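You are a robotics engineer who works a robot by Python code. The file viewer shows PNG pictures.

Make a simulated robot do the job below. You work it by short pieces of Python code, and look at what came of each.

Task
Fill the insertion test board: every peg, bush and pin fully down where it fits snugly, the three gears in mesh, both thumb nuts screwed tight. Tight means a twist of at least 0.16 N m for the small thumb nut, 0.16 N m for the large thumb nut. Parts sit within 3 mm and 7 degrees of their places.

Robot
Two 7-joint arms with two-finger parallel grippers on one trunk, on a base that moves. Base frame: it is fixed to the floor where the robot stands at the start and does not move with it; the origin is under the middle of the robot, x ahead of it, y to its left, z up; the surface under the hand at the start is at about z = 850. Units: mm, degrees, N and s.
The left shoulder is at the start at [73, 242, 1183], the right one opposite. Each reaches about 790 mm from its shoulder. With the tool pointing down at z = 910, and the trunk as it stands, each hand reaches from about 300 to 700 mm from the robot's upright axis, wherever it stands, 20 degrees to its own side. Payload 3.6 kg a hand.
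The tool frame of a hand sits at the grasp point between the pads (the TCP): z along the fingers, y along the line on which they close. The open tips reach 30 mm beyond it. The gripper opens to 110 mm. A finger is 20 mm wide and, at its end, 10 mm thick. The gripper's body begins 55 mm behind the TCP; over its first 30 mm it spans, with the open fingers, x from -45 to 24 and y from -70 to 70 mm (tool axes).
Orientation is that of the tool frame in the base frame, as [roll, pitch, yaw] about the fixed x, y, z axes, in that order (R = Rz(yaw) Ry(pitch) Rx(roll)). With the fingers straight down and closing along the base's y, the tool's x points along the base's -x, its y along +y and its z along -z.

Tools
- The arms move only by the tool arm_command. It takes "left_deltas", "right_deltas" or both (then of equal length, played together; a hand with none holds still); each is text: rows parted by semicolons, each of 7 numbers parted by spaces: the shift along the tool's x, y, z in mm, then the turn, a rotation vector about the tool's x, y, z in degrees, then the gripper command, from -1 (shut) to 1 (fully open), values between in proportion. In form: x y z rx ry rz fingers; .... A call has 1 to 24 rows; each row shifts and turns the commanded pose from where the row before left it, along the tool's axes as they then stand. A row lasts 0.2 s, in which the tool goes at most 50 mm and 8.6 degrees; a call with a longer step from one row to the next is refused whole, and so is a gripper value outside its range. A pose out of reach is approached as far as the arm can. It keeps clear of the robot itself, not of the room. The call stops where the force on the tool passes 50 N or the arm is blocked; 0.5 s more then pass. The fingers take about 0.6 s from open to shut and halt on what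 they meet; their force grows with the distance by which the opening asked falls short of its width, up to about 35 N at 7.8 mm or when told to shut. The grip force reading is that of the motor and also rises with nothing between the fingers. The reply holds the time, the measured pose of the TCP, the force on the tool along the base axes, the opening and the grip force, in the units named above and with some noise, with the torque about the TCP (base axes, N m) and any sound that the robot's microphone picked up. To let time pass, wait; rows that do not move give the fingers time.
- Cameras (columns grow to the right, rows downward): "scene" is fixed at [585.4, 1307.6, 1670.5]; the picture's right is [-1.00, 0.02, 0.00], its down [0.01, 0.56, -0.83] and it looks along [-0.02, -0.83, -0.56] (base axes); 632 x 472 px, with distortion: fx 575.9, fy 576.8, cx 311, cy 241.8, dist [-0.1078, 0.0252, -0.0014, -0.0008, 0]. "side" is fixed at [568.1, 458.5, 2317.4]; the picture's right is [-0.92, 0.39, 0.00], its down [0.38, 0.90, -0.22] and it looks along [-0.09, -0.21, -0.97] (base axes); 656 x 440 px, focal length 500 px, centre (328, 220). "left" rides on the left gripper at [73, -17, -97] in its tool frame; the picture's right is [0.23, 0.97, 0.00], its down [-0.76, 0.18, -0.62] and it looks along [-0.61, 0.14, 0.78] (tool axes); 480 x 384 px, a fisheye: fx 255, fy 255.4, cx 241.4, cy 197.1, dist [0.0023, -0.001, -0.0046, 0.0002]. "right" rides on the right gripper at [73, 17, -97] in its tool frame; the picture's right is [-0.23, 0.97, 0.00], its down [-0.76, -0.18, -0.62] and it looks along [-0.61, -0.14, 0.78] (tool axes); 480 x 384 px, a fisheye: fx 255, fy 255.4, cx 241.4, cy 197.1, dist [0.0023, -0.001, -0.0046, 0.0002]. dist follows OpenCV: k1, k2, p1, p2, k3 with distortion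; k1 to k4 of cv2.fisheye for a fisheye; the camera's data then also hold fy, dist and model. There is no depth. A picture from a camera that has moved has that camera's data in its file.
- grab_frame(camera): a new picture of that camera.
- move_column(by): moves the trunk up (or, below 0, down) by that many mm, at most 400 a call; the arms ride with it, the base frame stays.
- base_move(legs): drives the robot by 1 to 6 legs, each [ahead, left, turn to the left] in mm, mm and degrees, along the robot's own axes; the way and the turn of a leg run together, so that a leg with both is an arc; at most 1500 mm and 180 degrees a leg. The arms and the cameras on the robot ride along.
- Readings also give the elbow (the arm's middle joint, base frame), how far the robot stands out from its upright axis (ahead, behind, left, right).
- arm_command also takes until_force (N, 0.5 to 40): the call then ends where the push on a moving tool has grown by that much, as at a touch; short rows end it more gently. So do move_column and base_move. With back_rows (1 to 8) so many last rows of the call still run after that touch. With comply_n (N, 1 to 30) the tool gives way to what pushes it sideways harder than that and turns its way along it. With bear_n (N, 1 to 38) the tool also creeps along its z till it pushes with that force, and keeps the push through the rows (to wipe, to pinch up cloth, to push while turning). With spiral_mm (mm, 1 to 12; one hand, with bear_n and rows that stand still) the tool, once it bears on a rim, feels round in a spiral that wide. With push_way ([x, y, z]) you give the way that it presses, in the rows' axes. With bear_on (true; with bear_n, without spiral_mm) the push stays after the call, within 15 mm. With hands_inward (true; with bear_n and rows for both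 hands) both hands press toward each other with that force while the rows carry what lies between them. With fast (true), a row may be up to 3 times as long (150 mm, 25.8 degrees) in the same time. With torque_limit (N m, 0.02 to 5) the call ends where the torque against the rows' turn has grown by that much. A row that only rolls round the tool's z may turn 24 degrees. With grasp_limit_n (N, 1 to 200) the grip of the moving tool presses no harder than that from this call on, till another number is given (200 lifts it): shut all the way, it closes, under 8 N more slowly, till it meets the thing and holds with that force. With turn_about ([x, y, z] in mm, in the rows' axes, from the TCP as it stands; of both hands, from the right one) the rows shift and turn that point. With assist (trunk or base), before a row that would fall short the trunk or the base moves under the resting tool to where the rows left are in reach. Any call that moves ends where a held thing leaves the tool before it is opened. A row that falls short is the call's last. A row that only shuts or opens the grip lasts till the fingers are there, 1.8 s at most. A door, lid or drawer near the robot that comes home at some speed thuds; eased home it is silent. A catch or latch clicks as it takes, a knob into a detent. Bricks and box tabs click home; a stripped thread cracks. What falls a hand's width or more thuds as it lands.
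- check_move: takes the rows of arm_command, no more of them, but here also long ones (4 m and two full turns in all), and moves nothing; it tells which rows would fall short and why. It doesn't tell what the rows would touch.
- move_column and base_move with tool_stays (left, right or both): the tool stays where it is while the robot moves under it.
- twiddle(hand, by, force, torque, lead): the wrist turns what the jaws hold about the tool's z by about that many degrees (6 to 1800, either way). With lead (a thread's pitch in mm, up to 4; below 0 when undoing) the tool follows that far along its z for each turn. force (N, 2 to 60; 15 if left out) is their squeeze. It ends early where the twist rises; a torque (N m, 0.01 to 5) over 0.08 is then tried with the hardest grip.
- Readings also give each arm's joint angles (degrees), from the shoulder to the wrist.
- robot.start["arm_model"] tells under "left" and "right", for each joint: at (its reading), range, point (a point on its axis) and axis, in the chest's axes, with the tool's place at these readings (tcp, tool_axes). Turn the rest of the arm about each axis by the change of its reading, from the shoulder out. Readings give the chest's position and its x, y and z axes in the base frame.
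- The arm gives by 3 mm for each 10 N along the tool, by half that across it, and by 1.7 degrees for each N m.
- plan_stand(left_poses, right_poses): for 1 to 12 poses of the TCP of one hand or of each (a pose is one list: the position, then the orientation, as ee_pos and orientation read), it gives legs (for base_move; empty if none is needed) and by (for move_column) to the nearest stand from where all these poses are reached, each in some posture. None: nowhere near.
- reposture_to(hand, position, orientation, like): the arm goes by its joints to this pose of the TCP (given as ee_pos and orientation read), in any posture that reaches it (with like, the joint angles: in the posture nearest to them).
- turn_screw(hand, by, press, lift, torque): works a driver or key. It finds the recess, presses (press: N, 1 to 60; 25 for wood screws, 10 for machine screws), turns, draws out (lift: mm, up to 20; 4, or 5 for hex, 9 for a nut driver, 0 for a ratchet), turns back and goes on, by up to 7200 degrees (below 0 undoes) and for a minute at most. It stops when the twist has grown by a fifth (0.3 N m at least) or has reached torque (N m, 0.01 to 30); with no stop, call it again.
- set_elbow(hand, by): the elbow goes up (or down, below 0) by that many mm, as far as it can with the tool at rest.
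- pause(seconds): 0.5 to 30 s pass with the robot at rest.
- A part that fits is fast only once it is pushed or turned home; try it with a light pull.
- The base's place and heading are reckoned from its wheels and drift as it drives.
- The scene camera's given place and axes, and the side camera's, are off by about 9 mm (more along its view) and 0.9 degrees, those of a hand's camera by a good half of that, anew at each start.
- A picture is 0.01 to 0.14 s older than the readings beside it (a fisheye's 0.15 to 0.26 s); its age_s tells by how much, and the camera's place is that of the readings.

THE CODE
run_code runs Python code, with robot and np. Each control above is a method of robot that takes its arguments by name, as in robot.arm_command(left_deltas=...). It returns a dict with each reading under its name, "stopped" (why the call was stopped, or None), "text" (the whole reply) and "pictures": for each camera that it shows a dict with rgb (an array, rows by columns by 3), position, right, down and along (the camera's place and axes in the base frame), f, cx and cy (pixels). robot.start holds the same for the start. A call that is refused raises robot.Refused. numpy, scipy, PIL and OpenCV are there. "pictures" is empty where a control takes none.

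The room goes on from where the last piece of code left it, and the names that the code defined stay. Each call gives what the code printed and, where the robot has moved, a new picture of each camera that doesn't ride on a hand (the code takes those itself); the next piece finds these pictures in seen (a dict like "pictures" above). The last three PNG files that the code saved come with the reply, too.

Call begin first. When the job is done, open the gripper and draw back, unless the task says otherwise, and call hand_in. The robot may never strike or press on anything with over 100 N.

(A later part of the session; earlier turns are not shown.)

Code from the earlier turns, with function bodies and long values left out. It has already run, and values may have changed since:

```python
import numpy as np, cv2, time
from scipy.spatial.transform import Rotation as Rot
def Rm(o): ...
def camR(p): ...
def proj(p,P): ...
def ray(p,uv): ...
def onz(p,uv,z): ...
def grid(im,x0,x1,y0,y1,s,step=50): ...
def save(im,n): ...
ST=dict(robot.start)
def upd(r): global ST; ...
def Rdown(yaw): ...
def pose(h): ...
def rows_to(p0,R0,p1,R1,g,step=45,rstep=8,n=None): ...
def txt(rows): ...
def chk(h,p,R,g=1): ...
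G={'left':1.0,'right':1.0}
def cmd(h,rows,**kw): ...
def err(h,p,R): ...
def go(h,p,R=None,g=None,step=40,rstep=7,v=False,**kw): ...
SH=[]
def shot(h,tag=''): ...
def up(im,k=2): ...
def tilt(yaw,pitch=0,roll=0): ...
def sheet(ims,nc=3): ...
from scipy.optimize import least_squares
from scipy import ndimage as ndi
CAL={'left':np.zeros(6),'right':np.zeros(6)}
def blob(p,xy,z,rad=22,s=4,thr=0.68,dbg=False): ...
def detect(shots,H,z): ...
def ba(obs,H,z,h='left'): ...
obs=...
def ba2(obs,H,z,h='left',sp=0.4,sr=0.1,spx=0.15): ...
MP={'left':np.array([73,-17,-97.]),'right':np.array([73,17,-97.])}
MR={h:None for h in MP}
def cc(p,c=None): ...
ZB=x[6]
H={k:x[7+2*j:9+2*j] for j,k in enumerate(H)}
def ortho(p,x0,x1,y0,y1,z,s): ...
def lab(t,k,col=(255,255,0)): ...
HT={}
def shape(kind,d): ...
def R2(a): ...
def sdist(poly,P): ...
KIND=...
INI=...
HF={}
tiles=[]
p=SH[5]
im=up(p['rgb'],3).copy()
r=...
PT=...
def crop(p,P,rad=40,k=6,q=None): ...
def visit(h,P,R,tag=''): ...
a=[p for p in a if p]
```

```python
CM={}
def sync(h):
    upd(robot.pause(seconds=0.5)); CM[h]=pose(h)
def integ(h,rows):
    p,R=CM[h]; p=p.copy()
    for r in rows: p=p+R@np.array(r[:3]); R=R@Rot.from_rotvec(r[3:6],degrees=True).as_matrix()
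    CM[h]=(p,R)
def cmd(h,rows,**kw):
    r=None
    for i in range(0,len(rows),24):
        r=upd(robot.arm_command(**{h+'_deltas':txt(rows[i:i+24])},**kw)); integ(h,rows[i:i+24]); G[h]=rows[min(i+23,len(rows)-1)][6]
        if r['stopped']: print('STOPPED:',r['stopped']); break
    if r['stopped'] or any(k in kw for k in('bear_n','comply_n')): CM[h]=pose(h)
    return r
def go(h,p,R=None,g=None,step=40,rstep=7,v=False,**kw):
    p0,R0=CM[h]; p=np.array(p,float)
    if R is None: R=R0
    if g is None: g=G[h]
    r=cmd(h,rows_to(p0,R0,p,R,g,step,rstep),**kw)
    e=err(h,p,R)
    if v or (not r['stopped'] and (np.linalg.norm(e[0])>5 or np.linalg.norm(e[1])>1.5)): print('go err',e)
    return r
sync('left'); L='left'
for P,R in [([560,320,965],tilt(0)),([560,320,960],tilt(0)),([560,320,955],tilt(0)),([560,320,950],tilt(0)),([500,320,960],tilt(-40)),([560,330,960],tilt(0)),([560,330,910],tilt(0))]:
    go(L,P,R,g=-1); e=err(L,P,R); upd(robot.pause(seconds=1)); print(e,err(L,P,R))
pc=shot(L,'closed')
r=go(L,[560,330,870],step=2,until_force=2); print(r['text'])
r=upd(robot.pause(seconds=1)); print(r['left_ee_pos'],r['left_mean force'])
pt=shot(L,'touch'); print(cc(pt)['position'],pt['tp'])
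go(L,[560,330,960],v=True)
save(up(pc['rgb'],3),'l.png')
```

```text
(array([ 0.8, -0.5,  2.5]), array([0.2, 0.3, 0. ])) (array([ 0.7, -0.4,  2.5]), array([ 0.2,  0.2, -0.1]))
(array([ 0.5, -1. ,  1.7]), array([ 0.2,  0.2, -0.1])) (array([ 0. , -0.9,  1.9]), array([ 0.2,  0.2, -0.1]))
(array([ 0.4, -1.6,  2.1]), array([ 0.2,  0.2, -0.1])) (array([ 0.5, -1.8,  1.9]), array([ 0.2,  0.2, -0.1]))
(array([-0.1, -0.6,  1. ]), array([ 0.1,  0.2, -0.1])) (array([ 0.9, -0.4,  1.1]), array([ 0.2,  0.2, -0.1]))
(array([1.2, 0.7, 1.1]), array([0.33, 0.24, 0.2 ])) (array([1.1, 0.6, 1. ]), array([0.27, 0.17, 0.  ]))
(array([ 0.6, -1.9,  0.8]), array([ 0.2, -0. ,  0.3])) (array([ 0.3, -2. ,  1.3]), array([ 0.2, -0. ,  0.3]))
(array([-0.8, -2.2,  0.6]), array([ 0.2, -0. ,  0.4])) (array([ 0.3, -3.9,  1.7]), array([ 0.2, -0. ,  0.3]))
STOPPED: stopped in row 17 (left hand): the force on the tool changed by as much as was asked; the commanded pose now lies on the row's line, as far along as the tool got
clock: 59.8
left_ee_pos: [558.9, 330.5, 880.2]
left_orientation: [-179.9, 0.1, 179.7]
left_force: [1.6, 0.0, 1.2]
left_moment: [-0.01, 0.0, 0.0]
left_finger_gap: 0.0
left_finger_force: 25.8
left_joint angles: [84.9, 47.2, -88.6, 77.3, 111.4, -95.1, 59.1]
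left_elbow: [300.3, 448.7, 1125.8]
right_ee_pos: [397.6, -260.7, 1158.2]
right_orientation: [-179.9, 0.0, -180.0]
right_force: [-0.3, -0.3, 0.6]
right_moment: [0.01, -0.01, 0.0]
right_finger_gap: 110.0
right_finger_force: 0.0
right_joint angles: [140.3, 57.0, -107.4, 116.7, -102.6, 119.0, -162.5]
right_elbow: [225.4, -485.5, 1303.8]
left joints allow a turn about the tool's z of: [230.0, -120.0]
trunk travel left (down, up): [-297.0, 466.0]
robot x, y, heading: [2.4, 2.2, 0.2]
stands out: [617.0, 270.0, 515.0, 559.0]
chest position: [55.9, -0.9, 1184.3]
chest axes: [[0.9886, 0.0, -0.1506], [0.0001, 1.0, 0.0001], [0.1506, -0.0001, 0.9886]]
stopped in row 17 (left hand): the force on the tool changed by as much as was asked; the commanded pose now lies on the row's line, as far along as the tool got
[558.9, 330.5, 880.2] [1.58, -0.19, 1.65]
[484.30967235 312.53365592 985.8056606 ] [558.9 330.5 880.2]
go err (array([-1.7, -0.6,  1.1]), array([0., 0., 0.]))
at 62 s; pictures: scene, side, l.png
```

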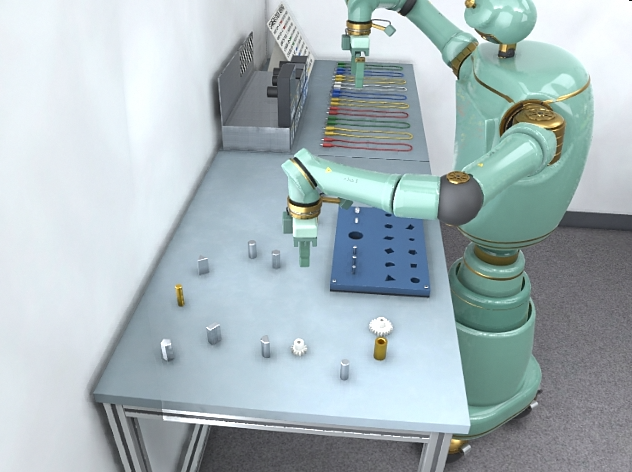

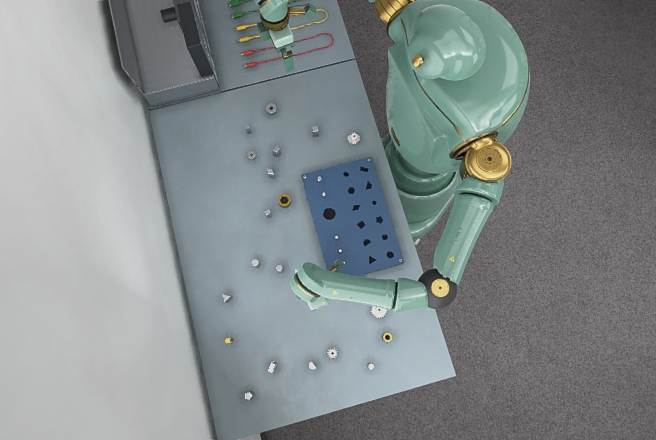

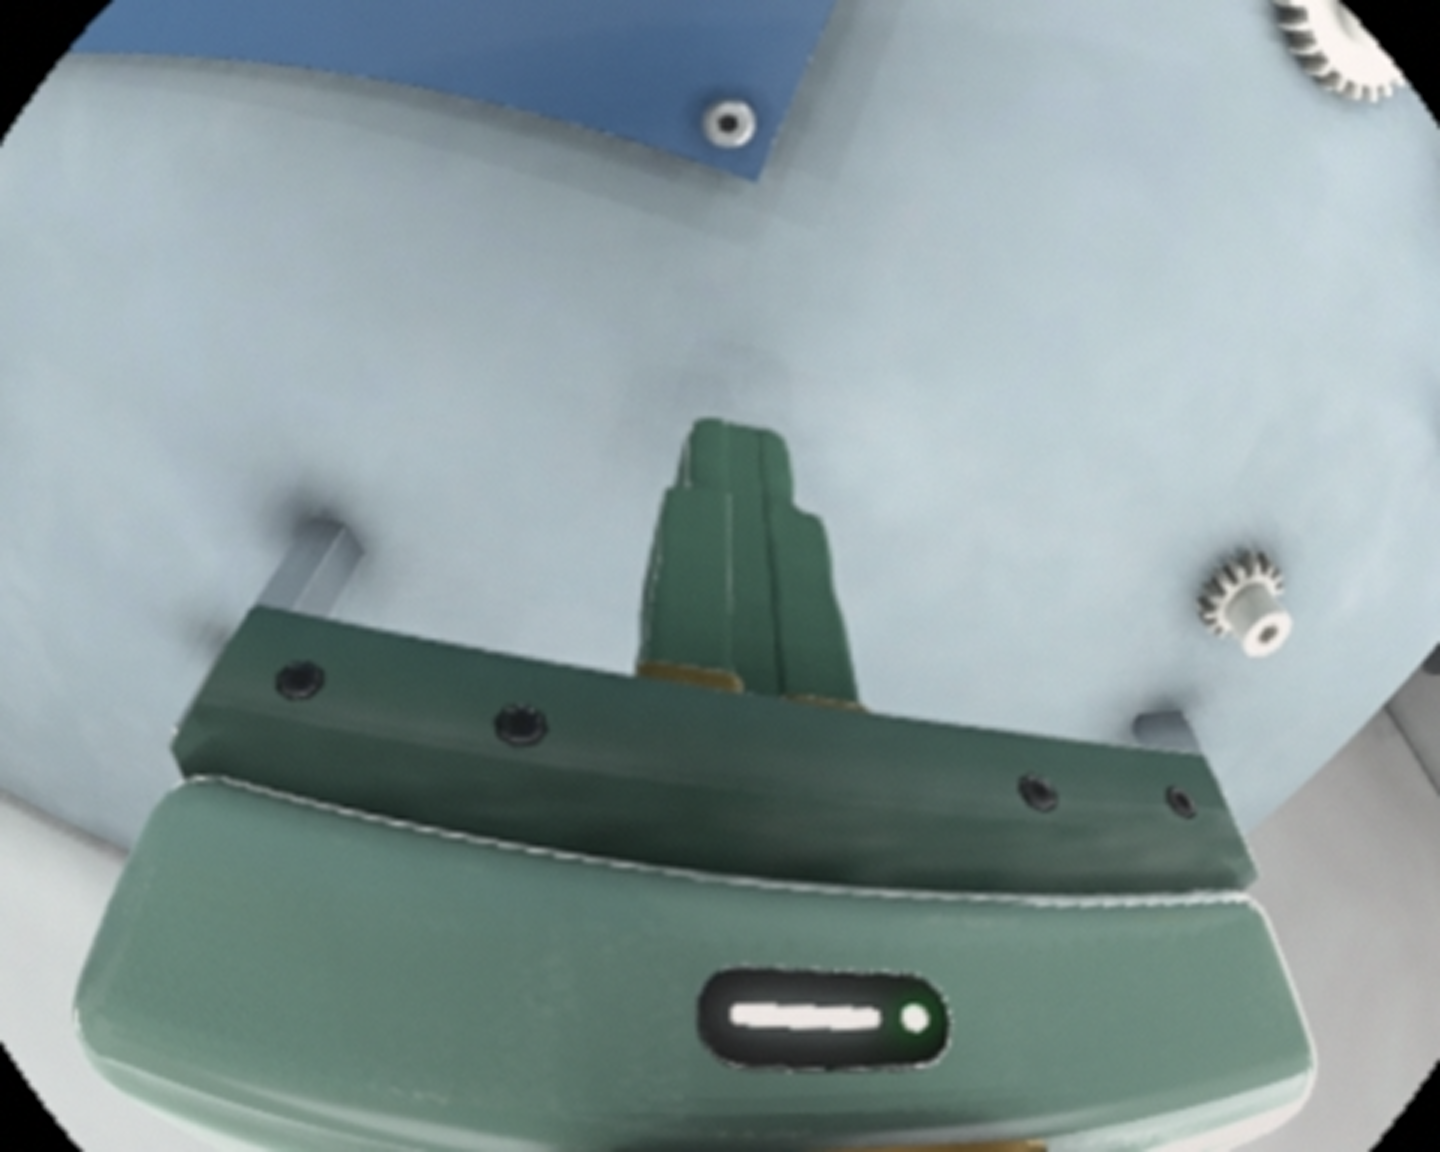

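```python
OFF=np.zeros(3)   # board frame = Rz(OFF[2]) about PIV * reading frame + OFF[:2]
PIV=np.array([350.,180,0])
def toB(P,R=None,off=None):
    off=OFF if off is None else off
    Z=Rot.from_euler('z',off[2],degrees=True).as_matrix(); Q=(np.array(P,float)-PIV)@Z.T+PIV+np.r_[off[:2],0]
    return Q if R is None else (Q,Z@R)
def toO(P,R=None,off=None):
    off=OFF if off is None else off
    Z=Rot.from_euler('z',off[2],degrees=True).as_matrix(); Q=(np.array(P,float)-PIV-np.r_[off[:2],0])@Z+PIV
    return Q if R is None else (Q,Z.T@R)
def mkcam(p,P,R):
    q=dict(p); q['position']=P; q['right'],q['down'],q['along']=R.T; return q
def cam2tool(q):
    h=q['h']; c=CAL[h]; Rc=camR(q); R=Rc@Rot.from_rotvec(c[3:6],degrees=True).as_matrix().T
    P=q['position']-R@c[:3]; Rt=R@MR[h].T
    return P-Rt@MP[h],Rt
def toolcam(p):  # camera expressed in the tool frame
    h=p['h']; c=CAL[h]; return mkcam(p,MP[h]+MR[h]@c[:3],MR[h]@Rot.from_rotvec(c[3:6],degrees=True).as_matrix())
FREE=set(H)
AREA={k:np.median([o[3] for o in obs if o[1]==k]) for k in H}
def locate(p,keys=None,sxy=3,v=False):
    q=cc(p); P0,R0=toB(q['position'],camR(q)); q=mkcam(p,P0,R0); keys=FREE if keys is None else keys
    def mk(x): return mkcam(p,P0+x[:3],Rot.from_rotvec(x[3:],degrees=True).as_matrix()@R0)
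    x=np.zeros(6); ob=[]
    for it in range(2):
        q=mk(x); ob=[]
        for k in keys:
            b=blob(q,H[k],ZB,rad=30 if k=='big' else 23)
            if b is not None and 0.85<b[1]/AREA[k]<1.15: ob.append((k,proj(q,b[0])[0]))
        if not ob: print('no holes seen'); break
        W=np.array([[*H[k],ZB] for k,_ in ob]); U=np.array([u for _,u in ob])
        f=lambda x: np.r_[((proj(mk(x),W)-U)/0.15).ravel(),x/np.array([sxy,sxy,.6,.12,.12,.1+sxy/30])]
        s=least_squares(f,x,loss='soft_l1',f_scale=1.5); x=s.x
    q=mk(x); p['q_b']=q; tp,tR=cam2tool(q)
    if v and ob: print('locate',[k for k,_ in ob],'corr',x.round(2),'res',(s.fun[:-6].std()*.15).round(2))
    return tp,tR,q,len(ob)
go(L,[390,200,960],tilt(-10)); go(L,[390,200,915])
def meas():
    p=shot(L); tp,tR,q,n=locate(p); print(n,'vis',tp.round(2),Rot.from_matrix(tR@CM[L][1].T).as_rotvec(degrees=True).round(2),'read',p['tp'],'cmd',CM[L][0].round(2)); return p
for i in range(3): meas()
for d in [[.3,0,0],[.3,0,0],[-.6,0,0],[0,.5,0],[0,-1,0],[0,0,-3]]:
    go(L,CM[L][0]+d); meas()
r=go(L,CM[L][0]-[0,0,18],step=1,until_force=2); print(r['left_ee_pos'],r['left_force']); p=meas()
go(L,CM[L][0]+[0,0,60])
```

```text
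8 vis [391.59 198.07 913.08] [0.18 0.21 0.1 ] read [391.  198.1 914.5] cmd [390. 200. 915.]
8 vis [391.62 198.14 913.25] [0.18 0.17 0.09] read [391.1 198.2 914.6] cmd [390. 200. 915.]
8 vis [391.63 198.1  913.28] [0.19 0.17 0.09] read [391.1 198.2 914.6] cmd [390. 200. 915.]
8 vis [391.63 198.07 913.28] [0.19 0.17 0.09] read [391.1 198.2 914.6] cmd [390.3 200.  915. ]
8 vis [392.11 198.06 913.83] [0.21 0.18 0.1 ] read [391.5 197.8 914.3] cmd [390.6 200.  915. ]
8 vis [391.51 198.02 914.45] [0.23 0.17 0.11] read [390.4 198.3 915.3] cmd [390. 200. 915.]
8 vis [392.03 199.01 913.92] [0.19 0.21 0.09] read [392.3 199.5 913.9] cmd [390.  200.5 915. ]
8 vis [391.87 197.1  914.11] [0.22 0.16 0.09] read [391.7 197.9 912.8] cmd [390.  199.5 915. ]
8 vis [390.98 197.49 910.88] [0.2  0.17 0.09] read [391.6 197.5 911.5] cmd [390.  199.5 912. ]
STOPPED: stopped in row 12 (left hand): the force on the tool changed by as much as was asked; the commanded pose now lies on the row's line, as far along as the tool got
[391.5, 197.8, 901.9] [-0.7, 0.3, 1.0]
6 vis [391.4  197.73 901.61] [0.06 0.1  0.03] read [391.5 197.8 901.9] cmd [391.5 197.8 901.9]
at 77 s; pictures: scene, side
```

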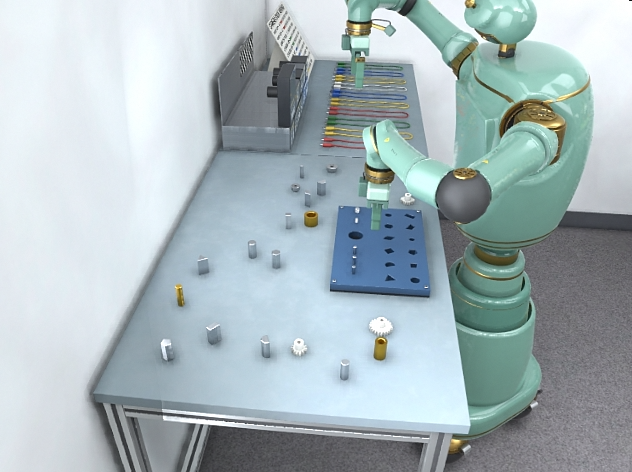

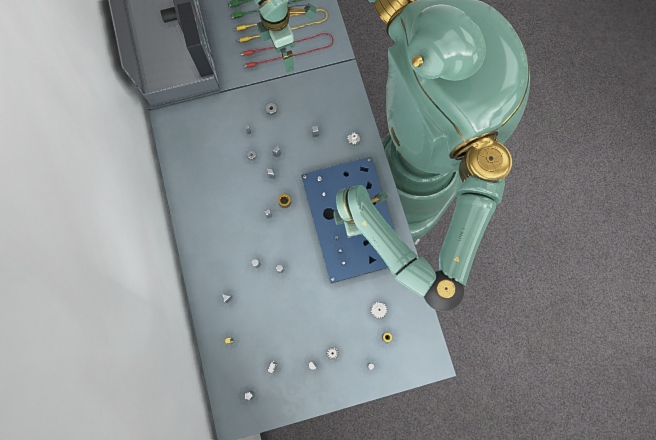

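```python
use=[p for p in SH[:9]]+[SH[-8],SH[-4],SH[-3],SH[-2],SH[-1]]
obs=detect(use,H,ZB); print(len(obs))
def ba3(obs,H,z,h='left',sp=0.4,sr=0.07,spx=0.15,sf=0.01,sz=0.3,fixH=False):
    ks=list(H); ids=sorted(set(o[0] for o in obs)); n=8+2*len(ks)
    by={i:[o for o in obs if o[0]==i] for i in ids}; Hx=np.array([H[k] for k in ks],float).ravel()
    def f(x):
        out=[]
        for a,i in enumerate(ids):
            d=x[n+6*a:n+6*a+6]; q=cc(SH[i],x[:6]+d); q['f']=255*(1+x[7]); q['fy']=255.4*(1+x[7])
            P=np.array([[x[8+2*ks.index(o[1])],x[9+2*ks.index(o[1])],x[6]] for o in by[i]])
            out.append(((proj(q,P)-np.array([o[2] for o in by[i]]))/spx).ravel())
        D=x[n:].reshape(-1,6); out.append((D/np.array([sp]*3+[sr]*3)).ravel())
        out.append(x[:6]/np.array([5,5,10,.8,.8,.8])); out.append([(x[6]-z)/sz,x[7]/sf])
        return np.concatenate(out)
    x0=np.r_[CAL[h],z,0,Hx,np.zeros(6*len(ids))]
    s=least_squares(f,x0,loss='soft_l1',f_scale=2)
    cov=np.linalg.pinv(s.jac.T@s.jac)
    return s.x[:n],s.x[n:].reshape(-1,6),f(s.x)[:2*len(obs)]*spx,np.sqrt(np.diag(cov))[:n],s.cost
for sf,sz in [(1e-5,5),(1e-5,.3),(.02,.3)]:
    x,D,res,sd,c=ba3(obs,H,871.8,sf=sf,sz=sz); Hn=x[8:].reshape(-1,2)
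    print(x[:8].round(3),sd[:8].round(3),res.std().round(3),round(c,1),'cam',(MP[L]+MR[L]@x[:3]).round(2),'pitch',np.linalg.norm(Hn[0]-Hn[5])/5,np.linalg.norm(Hn[6]-Hn[11])/5)
print(D.round(2))
```

```text
131
[ -2.413   4.448  -8.239  -0.349   0.435   0.134 870.101  -0.   ] [0.484 1.28  1.619 0.056 0.113 0.142 2.006 0.   ] 0.072 48.1 cam [  74.06  -19.72 -106.22] pitch 53.9327005805298 53.914527245472165
[ -2.399   5.484  -9.505  -0.343   0.436   0.134 871.762  -0.   ] [0.484 0.331 0.582 0.055 0.113 0.141 0.298 0.   ] 0.072 48.5 cam [  74.04  -19.7  -107.85] pitch 53.926043841231696 53.90928474093389
[ -2.439   5.46   -9.304  -0.364   0.441   0.137 871.763  -0.002] [0.486 0.331 0.604 0.058 0.113 0.142 0.298 0.002] 0.072 47.8 cam [  73.93  -19.72 -107.68] pitch 53.995794739881546 53.97382399346185
[[-0.03 -0.03 -0.32  0.03 -0.01 -0.  ]
 [ 0.18  0.17  0.41 -0.02 -0.01  0.  ]
 [ 0.15 -0.13  0.43 -0.02 -0.04 -0.03]
 [ 0.27  0.58 -0.07 -0.05  0.01  0.12]
 [ 0.03 -0.26 -0.04  0.02  0.04 -0.01]
 [ 0.08 -0.28 -0.46  0.01  0.03 -0.01]
 [ 0.2  -0.15  0.02  0.02  0.02 -0.02]
 [ 0.12  0.31  0.25 -0.06  0.01 -0.01]
 [-0.07  0.05 -0.52  0.01 -0.01 -0.03]
 [-0.13 -0.38  0.87  0.03 -0.   -0.02]
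 [-0.25  0.12 -0.36  0.03 -0.02 -0.01]
 [-0.13  0.87 -0.88 -0.02  0.01  0.06]
 [-0.32 -0.44  0.47  0.02 -0.01  0.02]
 [-0.13 -0.1   0.16  0.   -0.01 -0.05]]
at 77 s; pictures: none, as the robot has not moved
```

```python
x,D,res,sd,c=ba3(obs,H,871.8,sf=1e-5,sz=.3)
Hn={k:x[8+2*j:10+2*j].copy() for j,k in enumerate(H)}
for k in H: HF[k][:2]+=Hn[k]-H[k]
H=Hn; CAL[L]=x[:6].copy(); ZB=x[6]; ZT=850.0
BA=-np.degrees(np.arctan2(*(H['tri']-H['rndM']))); print('board angle',BA)
for k in HF:
    if KIND[k]!='rnd':
        a=HF[k][2]-BA+(36 if k=='pent' else 0)+(72 if k=='pent' else 0); print(k,round(a,2),end='; '); HF[k][2]+=np.round(a/5)*5-a
print(); 
for k in HF: print(k,HF[k].round(2))
def draw(im,info,q,pts,col=(255,0,0),closed=True):
    u0,v0,k=info; uv=proj(q,pts); cv2.polylines(im,[np.round(((uv-[u0,v0]+.5)*k-.5)*16).astype(np.int32)],closed,col,1,cv2.LINE_AA,4)
ts=[]
for p,g in((pc,0),(SH[5],55.1),(SH[5],-55.1)):
    q=toolcam(p); im,inf=crop(p,[0,g,10],45,6,q)
    for sy in ((1,-1) if g==0 else (np.sign(g),)):
        gg=abs(g); draw(im,inf,q,np.array([[10,sy*gg,-30],[10,sy*gg,30],[-10,sy*gg,30],[-10,sy*gg,-30],[-10,sy*gg,30],[10,sy*gg,30],[10,sy*(gg+10),30],[10,sy*(gg+10),10]]),closed=False)
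    ts.append(im)
save(sheet(ts),'l.png')
def feat(im,brass=False):
    im=im.astype(np.float32)
    return (im[...,0]-im[...,2])
def topcontour(p,q,xy,z,rad=24,s=5,brass=False,dbg=False):
    im=ortho(q,xy[0]-rad,xy[0]+rad,xy[1]-rad,xy[1]+rad,z,s).astype(np.float32)
    C=im[...,0]-im[...,2]; n=C.shape[0]
    bg=np.median(np.r_[C[:4].ravel(),C[-4:].ravel(),C[:,:4].ravel(),C[:,-4:].ravel()])
    C=cv2.GaussianBlur(C,(0,0),s*.4); top=np.percentile(C[n//2-8*s:n//2+8*s,n//2-8*s:n//2+8*s],85)
    m=C>(bg+top)/2; labl,k=ndi.label(m)
    if k==0: return None
    w=np.exp(-(np.hypot(*(np.mgrid[:n,:n]-n/2))/s/12)**2); j=np.argmax(ndi.sum(w,labl,range(1,k+1)))+1
    m=ndi.binary_fill_holes(labl==j).astype(np.uint8)
    c=max(cv2.findContours(m,cv2.RETR_EXTERNAL,cv2.CHAIN_APPROX_NONE)[0],key=len)[:,0,:].astype(float)[::3]
    P=np.c_[xy[0]+rad-(c[:,1]+.5)/s,xy[1]+rad-(c[:,0]+.5)/s,np.full(len(c),z)]
    return proj(q,P)
def poly3(kind,d,xy,a,z):
    pl=shape(kind,d)@R2(a).T+np.array(xy[:2]); return np.c_[pl,np.full(len(pl),z)]
def fittop(k,ps,xy,z,d,kind=None,fixz=False,fixd=True,a0=None,cams=None,show=True):
    kind=kind or KIND[k]; qs=cams or [cc(p) for p in ps]; d=np.array(d,float); xy=np.array(xy,float); a=a0
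    for it in range(3):
        cs=[topcontour(p,q,xy,z) for p,q in zip(ps,qs)]
        def f(x):
            pl=shape(kind,d*x[4])@R2(x[2]).T+x[:2]
            return np.r_[np.concatenate([sdist(pl,onz(q,c,x[3])[:,:2]) for q,c in zip(qs,cs)]),(x[3]-z)*(1e3 if fixz else 1e-3),(x[4]-1)*(30 if fixd else 1e-3)]
        c0=np.mean([onz(q,c,z)[:,:2].mean(0) for q,c in zip(qs,cs)],0)
        ss=[least_squares(f,np.r_[c0,aa,z,1],loss='soft_l1',f_scale=.3) for aa in ([a] if a is not None else [0] if kind=='rnd' else range(0,360,25))]
        s=min(ss,key=lambda s:s.cost); xy=s.x[:2]; z=s.x[3]; a=s.x[2] if kind!='rnd' else 0
    ims=[]
    for p,q,c in zip(ps,qs,cs):
        im,inf=crop(p,[*xy,(z+z-25)/2],40,5,q); draw(im,inf,q,poly3(kind,d,xy,a,z)); ims.append(lab(im,k))
    print(k,'xy',xy.round(2),'a',round(a,1),'z',round(z,2),'scale',s.x[4].round(3),'rms',s.fun.std().round(2))
    return np.r_[xy,a,z],ims
DIM={k:HF[k][3:].copy() for k in HF}
x1,i1=fittop('hex',a_[2:] if False else SH[11:14],PT['hex'],890,DIM['hex'],fixd=False)
x2,i2=fittop('rndL',SH[11:14],PT['rndL'],890,DIM['rndL'],fixd=False)
x3,i3=fittop('sqS',SH[9:12],PT['sqS'],890,DIM['sqS'],fixd=False)
save(sheet(i1+i2+i3),'r.png')
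```

```text
board angle -7.518321705211214
tri 104.61; half 109.35; sqL 29.74; dia 19.37; hex 14.74; sqS -0.6; pent 19.63; trap -30.17; rect -30.37; 
tri [368.69 309.93  97.48  15.15]
half [360.89 259.66 102.48  22.61   4.42]
sqL [354.62 202.84  22.48  19.05]
dia [347.52 149.5   12.48  31.19  18.9 ]
hex [340.43  96.05   7.48  11.38]
rndM [333.44  42.62   0.    16.31]
rndL [313.44 317.29   0.    20.75]
sqS [306.27 263.85  -7.52  14.93]
pent [299.09 210.32 -95.52  11.55]
rndS [292.03 156.88   0.    12.72]
trap [285.   103.56 -37.52  26.73  13.98  14.84]
rect [277.94  50.13 -37.52  24.97  11.88]
big [428.41 135.74   0.    36.38]
hex xy [622.8  230.72] a 361.9 z 891.67 scale 0.943 rms 0.37
rndL xy [680.09 189.49] a 0 z 891.01 scale 0.961 rms 2.08
sqS xy [593.88  64.74] a 357.8 z 891.23 scale 0.965 rms 0.54
at 77 s; pictures: l.png, r.png
```

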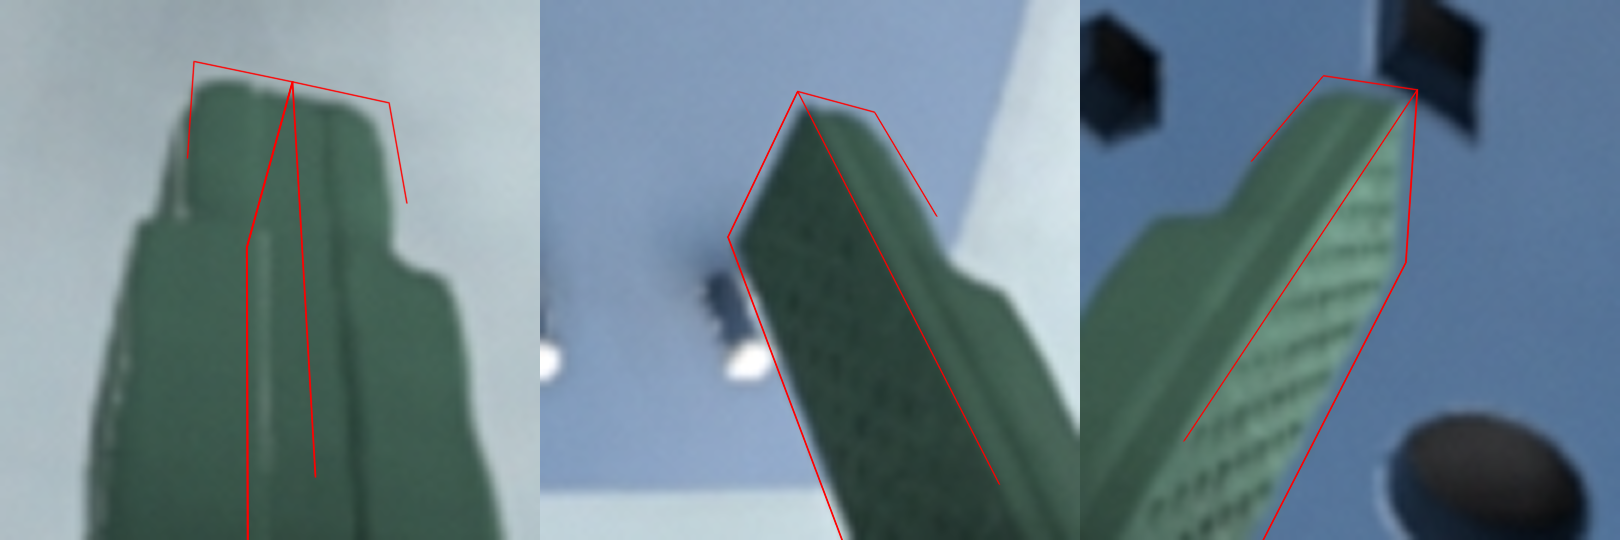

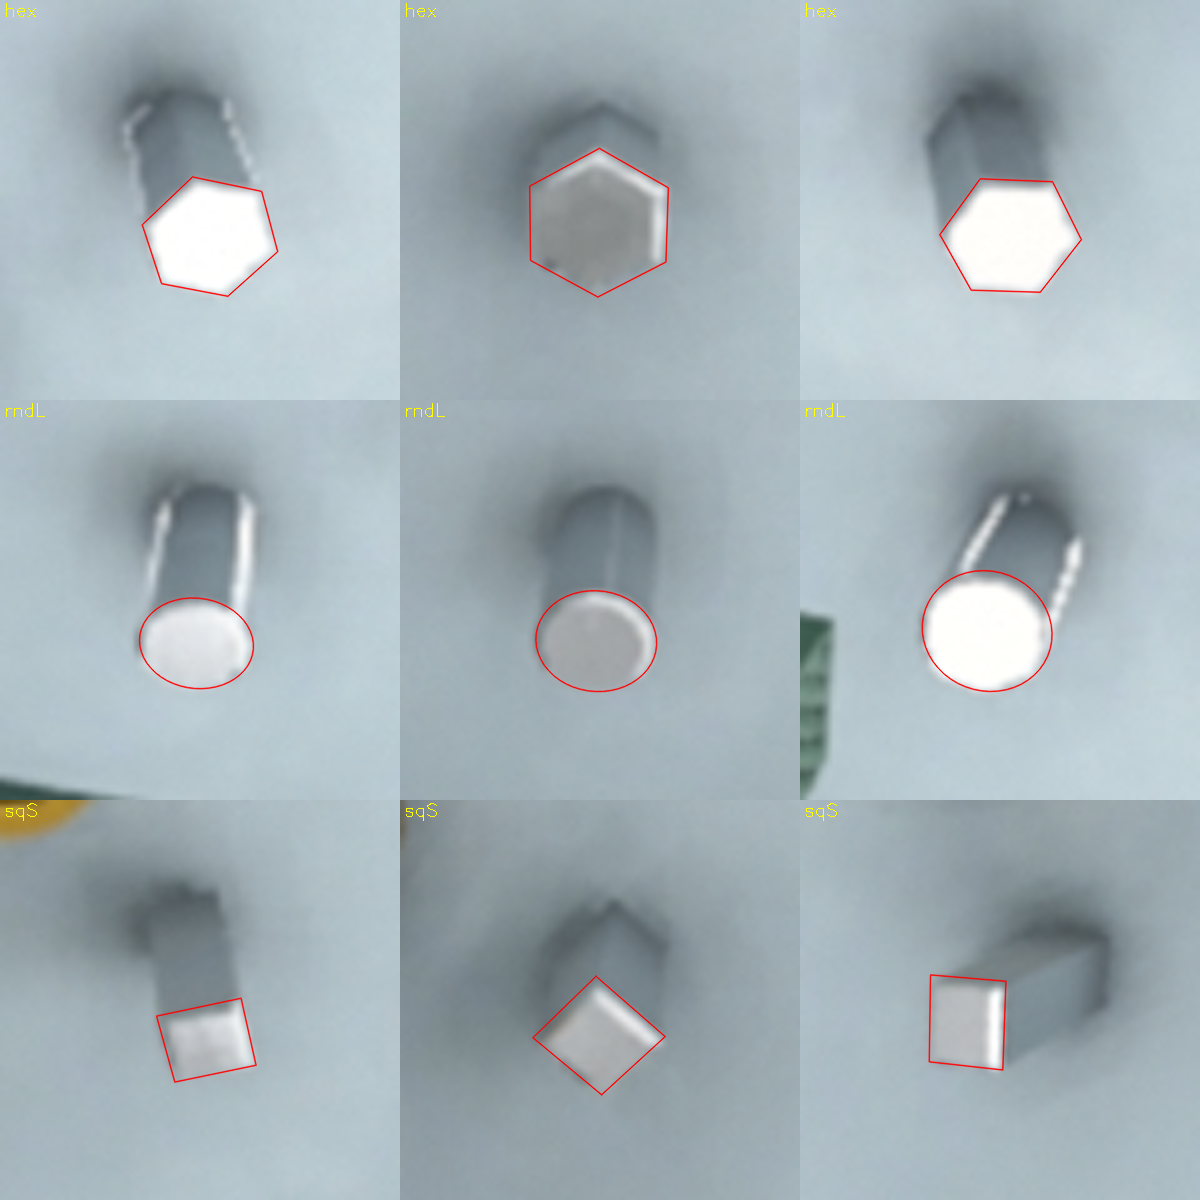

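```python
def rel(h,d,g=None,**kw): return go(h,CM[h][0]+np.array(d,float),g=g,**kw)
def force(h,t=0.6):
    r=upd(robot.pause(seconds=t)); return np.array(r[h+'_mean force'])
for P,zs in (([390,200],[906,903,902,901,900,899,898]),([335,385],[886,883,882,881,880,879,878])):
    go(L,[*P,950],tilt(-10 if P[1]<300 else -40)); go(L,[*P,zs[0]+3]); sync(L); go(L,[*P,zs[0]])
    for z in zs+[zs[-1]-1,zs[-1]-2]:
        go(L,[*P,z]); F=force(L); p=shot(L); tp,tR,q,n=locate(p); print(z,F,n,'vis',tp.round(2),'read',p['tp'],'camread',cam2tool(cc(p))[0].round(2))
        if F[2]>6: break
    rel(L,[0,0,60])
```

```text
906 [-0.09  0.16 -0.17] 7 vis [389.89 199.84 905.44] read [388.7 199.4 905.7] camread [389.53 200.15 905.26]
903 [ 0.01  0.25 -0.06] 6 vis [389.91 199.94 902.4 ] read [389.5 200.  903.6] camread [389.53 200.14 902.53]
902 [ 0.07  0.05 -0.24] 6 vis [389.89 199.9  902.36] read [389.5 199.9 903.6] camread [389.53 200.08 902.53]
901 [-0.14  0.65  2.42] 6 vis [390.36 199.96 901.73] read [389.9 199.  902.3] camread [390.39 199.64 902.37]
900 [1.23 0.63 4.04] 6 vis [390.31 199.96 901.73] read [389.8 199.  902.3] camread [390.34 199.64 902.36]
899 [1.2  0.63 6.63] 6 vis [390.32 199.95 901.73] read [389.8 199.  902.3] camread [390.34 199.64 902.36]
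886 [ 0.05 -0.15  0.14] 2 vis [335.52 385.58 885.87] read [335.8 385.5 885.9] camread [335.5  385.74 885.9 ]
883 [-0.12  0.34  0.05] 1 vis [335.32 385.49 882.41] read [335.1 384.8 882.6] camread [335.5  385.55 882.42]
882 [ 0.26 -0.39  0.31] 2 vis [336.11 385.53 881.51] read [337.2 385.2 881.6] camread [336.5  385.51 881.36]
881 [0.14 0.2  0.07] 1 vis [336.51 385.44 879.95] read [335.5 385.3 879.8] camread [335.65 385.79 879.92]
no holes seen
880 [1.93 1.77 3.93] 0 vis [336.71 386.43 879.44] read [337.6 386.7 879.9] camread [336.71 386.43 879.44]
no holes seen
879 [1.22 1.74 6.66] 0 vis [336.75 386.41 879.37] read [337.6 386.7 879.8] camread [336.75 386.41 879.37]
at 105 s; pictures: scene, side
```

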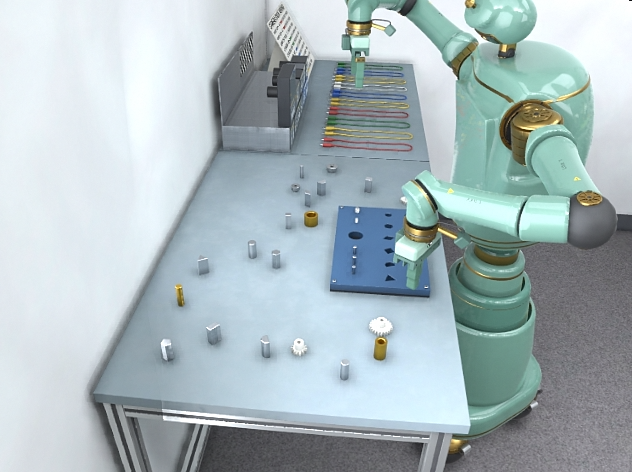

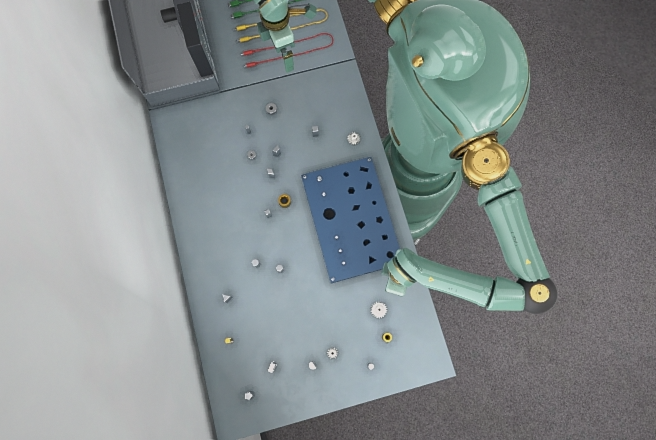

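```python
def gw(w): return float(np.clip(w/55-1,-1,1))
def grip(h,g,**kw): return cmd(h,[[0,0,0,0,0,0,g]],**kw)
def settle(h,P,R=None,n=2,tol=0.9):
    # correct the commanded pose so that the measured pose (tool+camera mean) is at P
    P=np.array(P,float); R=CM[h][1] if R is None else R
    for i in range(n+1):
        p=shot(h); tp,tR=cam2tool(cc(p)); e=P-tp; er=Rot.from_matrix(R@tR.T).as_rotvec(degrees=True)
        if (np.abs(e).max()<tol and np.abs(er).max()<.3) or i==n: break
        CM[h]=(tp,tR); go(h,P,R)
    return p
go(L,[480,330,990],tilt(-30),g=gw(45)); 
P=np.r_[x1[:2],945]; R=tilt(x1[2]-360-30)
go(L,P,R); p1=settle(L,P,R)
xx,ims=fittop('hex',[p1],x1[:2],x1[3],DIM['hex']*.95,fixz=True,a0=x1[2])
P=np.r_[xx[:2],906]; go(L,P,R,step=12); p2=settle(L,P,R)
xx2,i2=fittop('hex',[p2],x1[:2],x1[3],DIM['hex']*.95,fixz=True,a0=x1[2]); print(cam2tool(cc(p2))[0])
save(sheet(ims+i2,2),'l.png'); save(up(p2['rgb'],2),'r.png')
```

```text
go err (array([-2.4 , -0.18,  4.4 ]), array([-0.05, -0.31, -0.17]))
hex xy [623.16 231.28] a 362.9 z 891.67 scale 0.897 rms 0.66
hex xy [622.73 230.61] a 360.8 z 891.67 scale 0.938 rms 0.32
[623.03910807 231.77588279 904.81942465]
at 114 s; pictures: scene, side, l.png, r.png
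```

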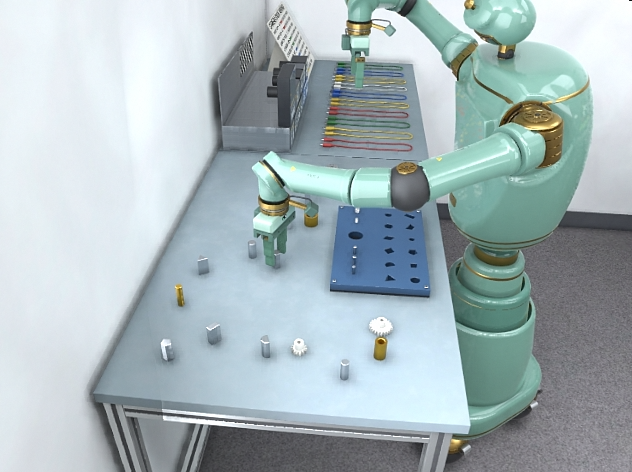

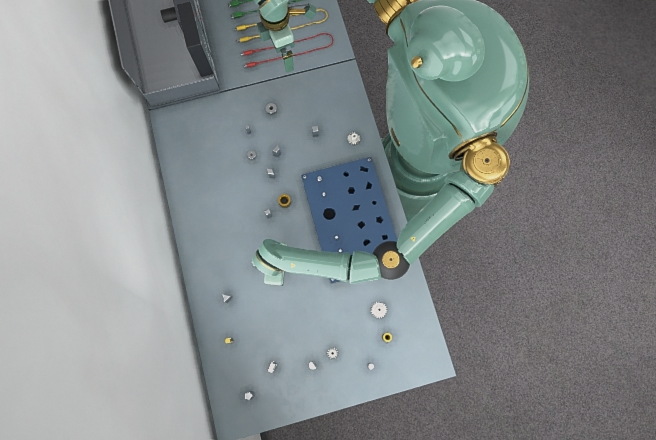

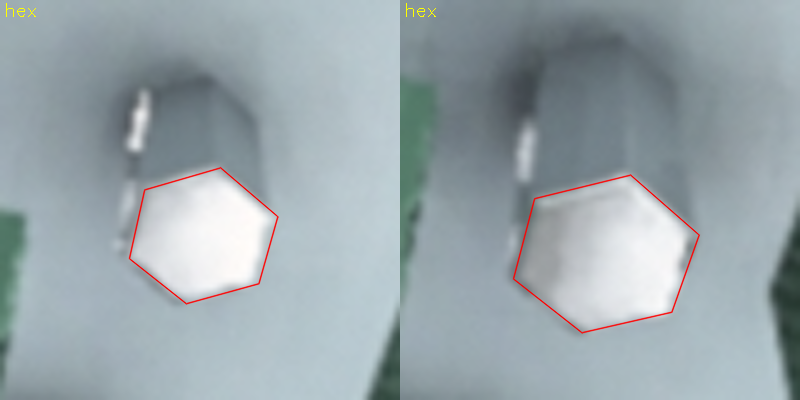

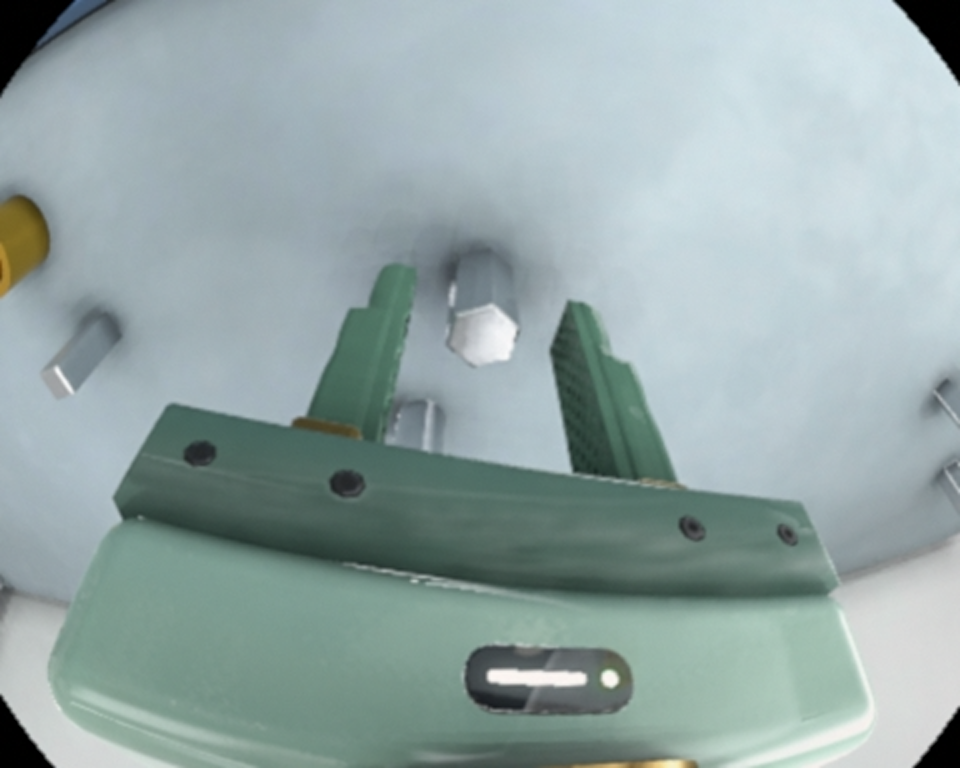

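```python
tp,tR=cam2tool(cc(p2)); rel(L,np.r_[xx2[:2]-tp[:2],0.5])
r=grip(L,-1); print(r['left_finger_gap'],r['left_finger_force'],r['left_force'])
p3=shot(L); zg=cam2tool(cc(p3))[0][2]; print(zg,force(L))
rel(L,[0,0,60],step=15); p4=shot(L); print(ST['left_finger_gap'])
FL=np.diag([-1.,1,-1])
def handcam(p):  # camera in an upright frame fixed to the tool: origin TCP, axes = base axes when yaw=0
    q=toolcam(p); return mkcam(p,FL@q['position'],FL@camR(q))
zt=x1[3]-zg
y3,i3=fittop('hex',[p3],[0,0],zt,DIM['hex']*.92,fixz=True,a0=30,cams=[handcam(p3)])
y4,i4=fittop('hex',[p4],[0,0],zt,DIM['hex']*.92,fixz=True,a0=30,cams=[handcam(p4)])
def prism(im,inf,q,kind,d,xy,a,z0,z1,col=(255,0,0)):
    A=poly3(kind,d,xy,a,z0); B=poly3(kind,d,xy,a,z1); draw(im,inf,q,A,col); draw(im,inf,q,B,col)
im,inf=crop(p4,[0,0,-30],50,8,handcam(p4)); im0=im.copy(); prism(im,inf,handcam(p4),'hex',DIM['hex']*.92,y4[:2],y4[2],zt,ZT-zg)
save(np.hstack([im0,im]),'r.png')
save(sheet(i3+i4,2),'l.png')
```

```text
18.1 35.3 [0.3, 0.3, 1.4]
905.9581535582419 [0.67 0.31 1.91]
18.1
hex xy [9.13 5.35] a 18.7 z -14.29 scale 1.729 rms 6.31
hex xy [7.67 5.07] a 18.0 z -14.29 scale 1.702 rms 6.66
at 118 s; pictures: scene, side, r.png, l.png
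```

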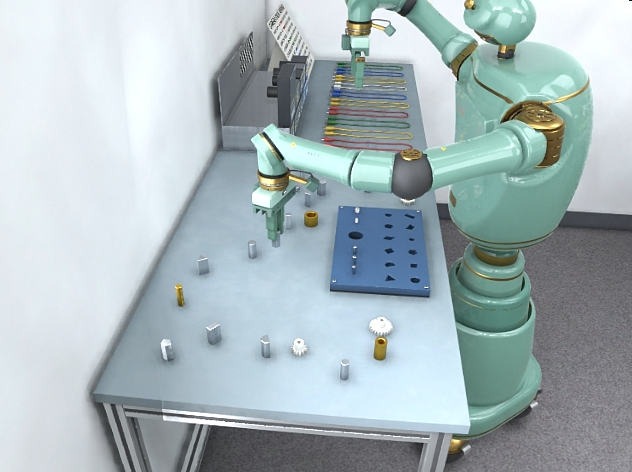

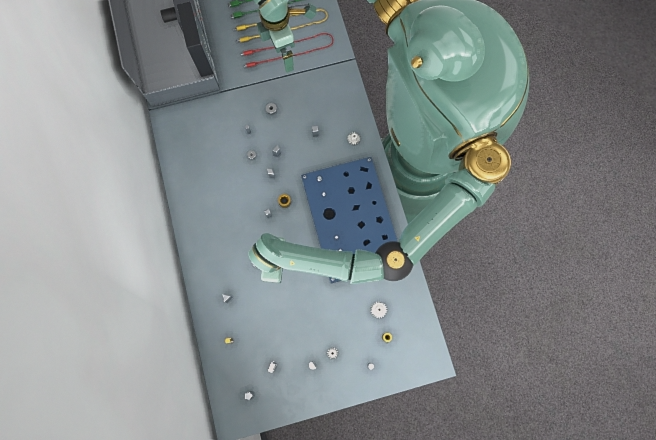

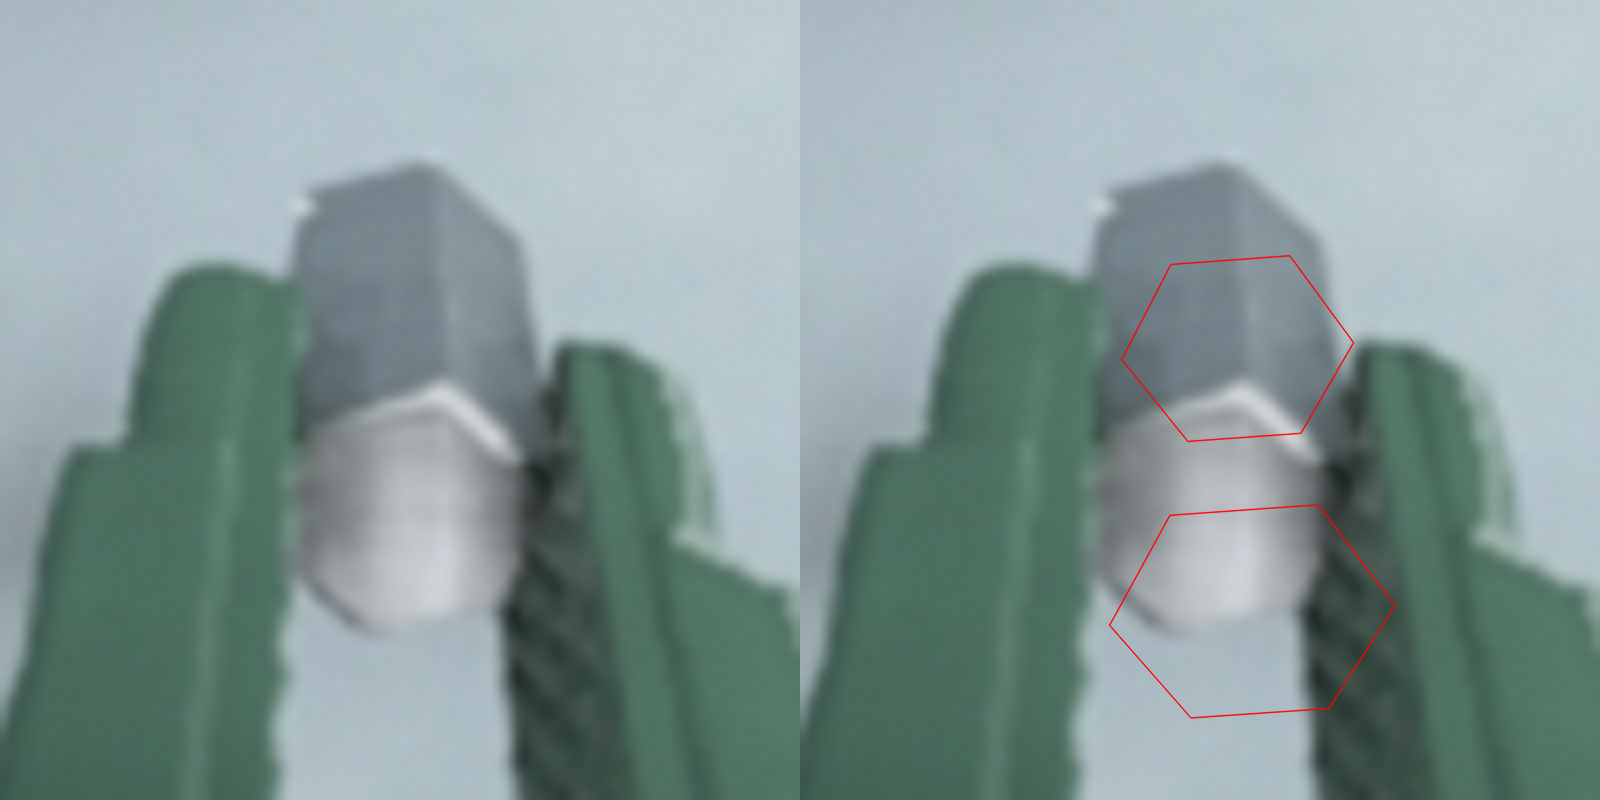

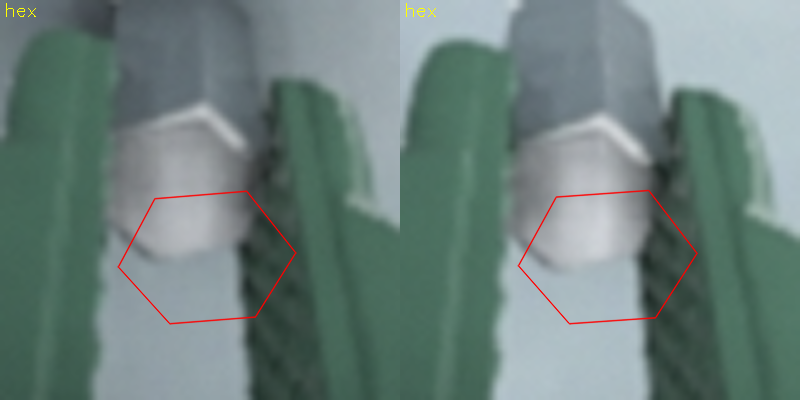

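```python
def samples(pl,ds=1.0,trim=0.9):
    P=[];N=[]
    for a,b in zip(pl,np.roll(pl,-1,0)):
        e=b-a; l=np.linalg.norm(e); n=np.array([e[1],-e[0]])/l
        ts=[.5] if l<3.5 else np.arange(trim+.3,l-trim,ds)/l
        for t in ts: P.append(a+t*e); N.append(n)
    return np.array(P),np.array(N)
def bil(im,uv):
    uv=uv.astype(np.float32); return cv2.remap(im,uv[...,0],uv[...,1],cv2.INTER_CUBIC,borderMode=cv2.BORDER_REPLICATE)
def findedge(p,uv,n,rng,pol=0,nogreen=True):
    im=p['rgb'].astype(np.float32); t=np.arange(-rng-1.5,rng+1.51,.125)
    pr=bil(im,uv[:,None,:]+t[None,:,None]*n[:,None,:]); 
    g=(pr[:,12:]-pr[:,:-12])/1.5; tt=(t[12:]+t[:-12])/2
    m=np.linalg.norm(g,axis=2) if pol==0 else np.maximum(pol*g[...,0],0)
    w=m*np.exp(-.5*(tt/rng/.9)**2)*(np.abs(tt)<=rng); j=w.argmax(1); i=np.arange(len(j))
    for _ in range(6):
        up_=m[i,np.minimum(j+1,len(tt)-1)]>m[i,j]; dn=m[i,np.maximum(j-1,0)]>m[i,j]; j=np.clip(j+up_*1-(dn&~up_)*1,0,len(tt)-1)
    s=m[i,j]; ok=(s>6)&(np.abs(tt[j])<=rng)
    if nogreen:
        for o in(-4,16):
            c=pr[i,np.clip(j+o,0,len(t)-1)]; ok&=~((c[:,1]>c[:,2]+7)&(c[:,1]>c[:,0]+7))
    return uv+tt[j][:,None]*n,ok,s
def fitprism(kind,d,ps,qs,x0,rings,free=(0,1,2),rngs=(5,3,2,1.5),prior=None,name='',rad=45,zoom=6,ymax=None):
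    # x=[x,y,angle,dz,grow]; rings: list of (z,'all'|'near'|'far',polarity[,diameter])
    x=np.array(x0,float); x00=x.copy(); free=[f for f in free if not(kind=='rnd' and f==2)]
    def model(x,ring):
        P,N=samples(shape(kind,d) if len(ring)<4 else shape('rnd',[ring[3]])); Rr=R2(x[2]); P=(P+N*x[4]*(1 if len(ring)<4 else 0))@Rr.T+x[:2]; N=N@Rr.T
        return np.c_[P,np.full(len(P),ring[0]+x[3])],np.c_[N,np.zeros(len(N))]
    for rng in rngs:
        M=[]
        for p,q in zip(ps,qs):
            for ring in rings:
                P,N=model(x,ring); v=q['position']-P; c=(v[:,:2]*N[:,:2]).sum(1)/np.linalg.norm(v[:,:2],axis=1)
                sel=np.ones(len(P),bool) if ring[1]=='all' else c>0.15 if ring[1]=='near' else c<-0.15
                if ymax is not None and ring[0]>-30: sel&=np.abs(P[:,1])<ymax
                if not sel.any(): continue
                T=np.cross([0,0,1],N); uv=proj(q,P); tg=proj(q,P+.1*T)-uv; n=np.c_[tg[:,1],-tg[:,0]]; n/=np.linalg.norm(n,axis=1)[:,None]
                n*=np.sign(((proj(q,P+.1*N)-uv)*n).sum(1))[:,None]
                e,ok,s=findedge(p,uv,n,rng,ring[2]); sel&=ok
                M.append((p,q,ring,sel,e[sel],n[sel],np.clip(s[sel]/25,.3,1)))
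        def f(y):
            xx=x.copy(); xx[free]=y
            r=[((proj(q,model(xx,ring)[0][sel])-e)*n).sum(1)*w for p,q,ring,sel,e,n,w in M if sel.any()]
            return np.concatenate(r+[(xx-x00)[free]/np.array(prior if prior is not None else [10,10,30,10,5])[free]])
        s=least_squares(f,x[free],loss='cauchy',f_scale=.35); x[free]=s.x
    ims=[]
    for p,q in zip(ps,qs):
        im,inf=crop(p,[x[0],x[1],np.mean([r[0] for r in rings])+x[3]-(8 if len(rings)==1 else 0)],rad,zoom,q)
        for ring in rings: draw(im,inf,q,poly3(kind,d,x[:2],x[2],ring[0]+x[3]) if len(ring)<4 else poly3('rnd',[ring[3]],x[:2],0,ring[0]+x[3]))
        for pp,_,ring,sel,e,n,w in M:
            if pp is p:
                for u in e: cv2.circle(im,tuple(np.round((u-inf[:2]+.5)*zoom-.5).astype(int)),1,(255,255,0),-1)
        ims.append(lab(im,name))
    print(name,'fit',x.round(2),'n',len(s.fun),'mad',np.median(np.abs(s.fun)).round(2))
    return x,ims
dh=[18.9/2/np.cos(np.pi/6)]
qh=handcam(p4)
y,ims=fitprism('hex',dh,[p4],[qh],[0,0,30,0,0],[(zt-.8,'all',0),(ZT-zg+.8,'near',1)],free=(0,1,2,4),name='hex',ymax=8)
y,i2=fitprism('hex',dh,[p4],[qh],y,[(zt-.8,'all',0)],free=(0,1,2,4),name='top',ymax=8)
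y,i3=fitprism('hex',dh,[p4],[qh],[y[0],y[1],y[2],0,0],[(ZT-zg+.8,'near',1)],free=(0,1,2),name='bot',ymax=8)
y,i4=fitprism('hex',dh,SH[11:14]+[p1,p2],[cc(p) for p in SH[11:14]+[p1,p2]],[*x1[:3],0,0],[(891,'all',0)],free=(0,1,2,3,4),name='tab')
save(sheet(ims+i2+i3+i4[:3],3),'l.png')
```

```text
hex fit [ 0.29 -0.23 26.86  0.   -0.07] n 62 mad 0.16
top fit [ 0.35 -0.44 23.12  0.    0.01] n 33 mad 0.18
bot fit [ 0.3  -0.21 28.83  0.    0.  ] n 29 mad 0.1
tab fit [622.64 230.74 361.01   0.64  -0.33] n 275 mad 0.33
at 118 s; pictures: l.png
```

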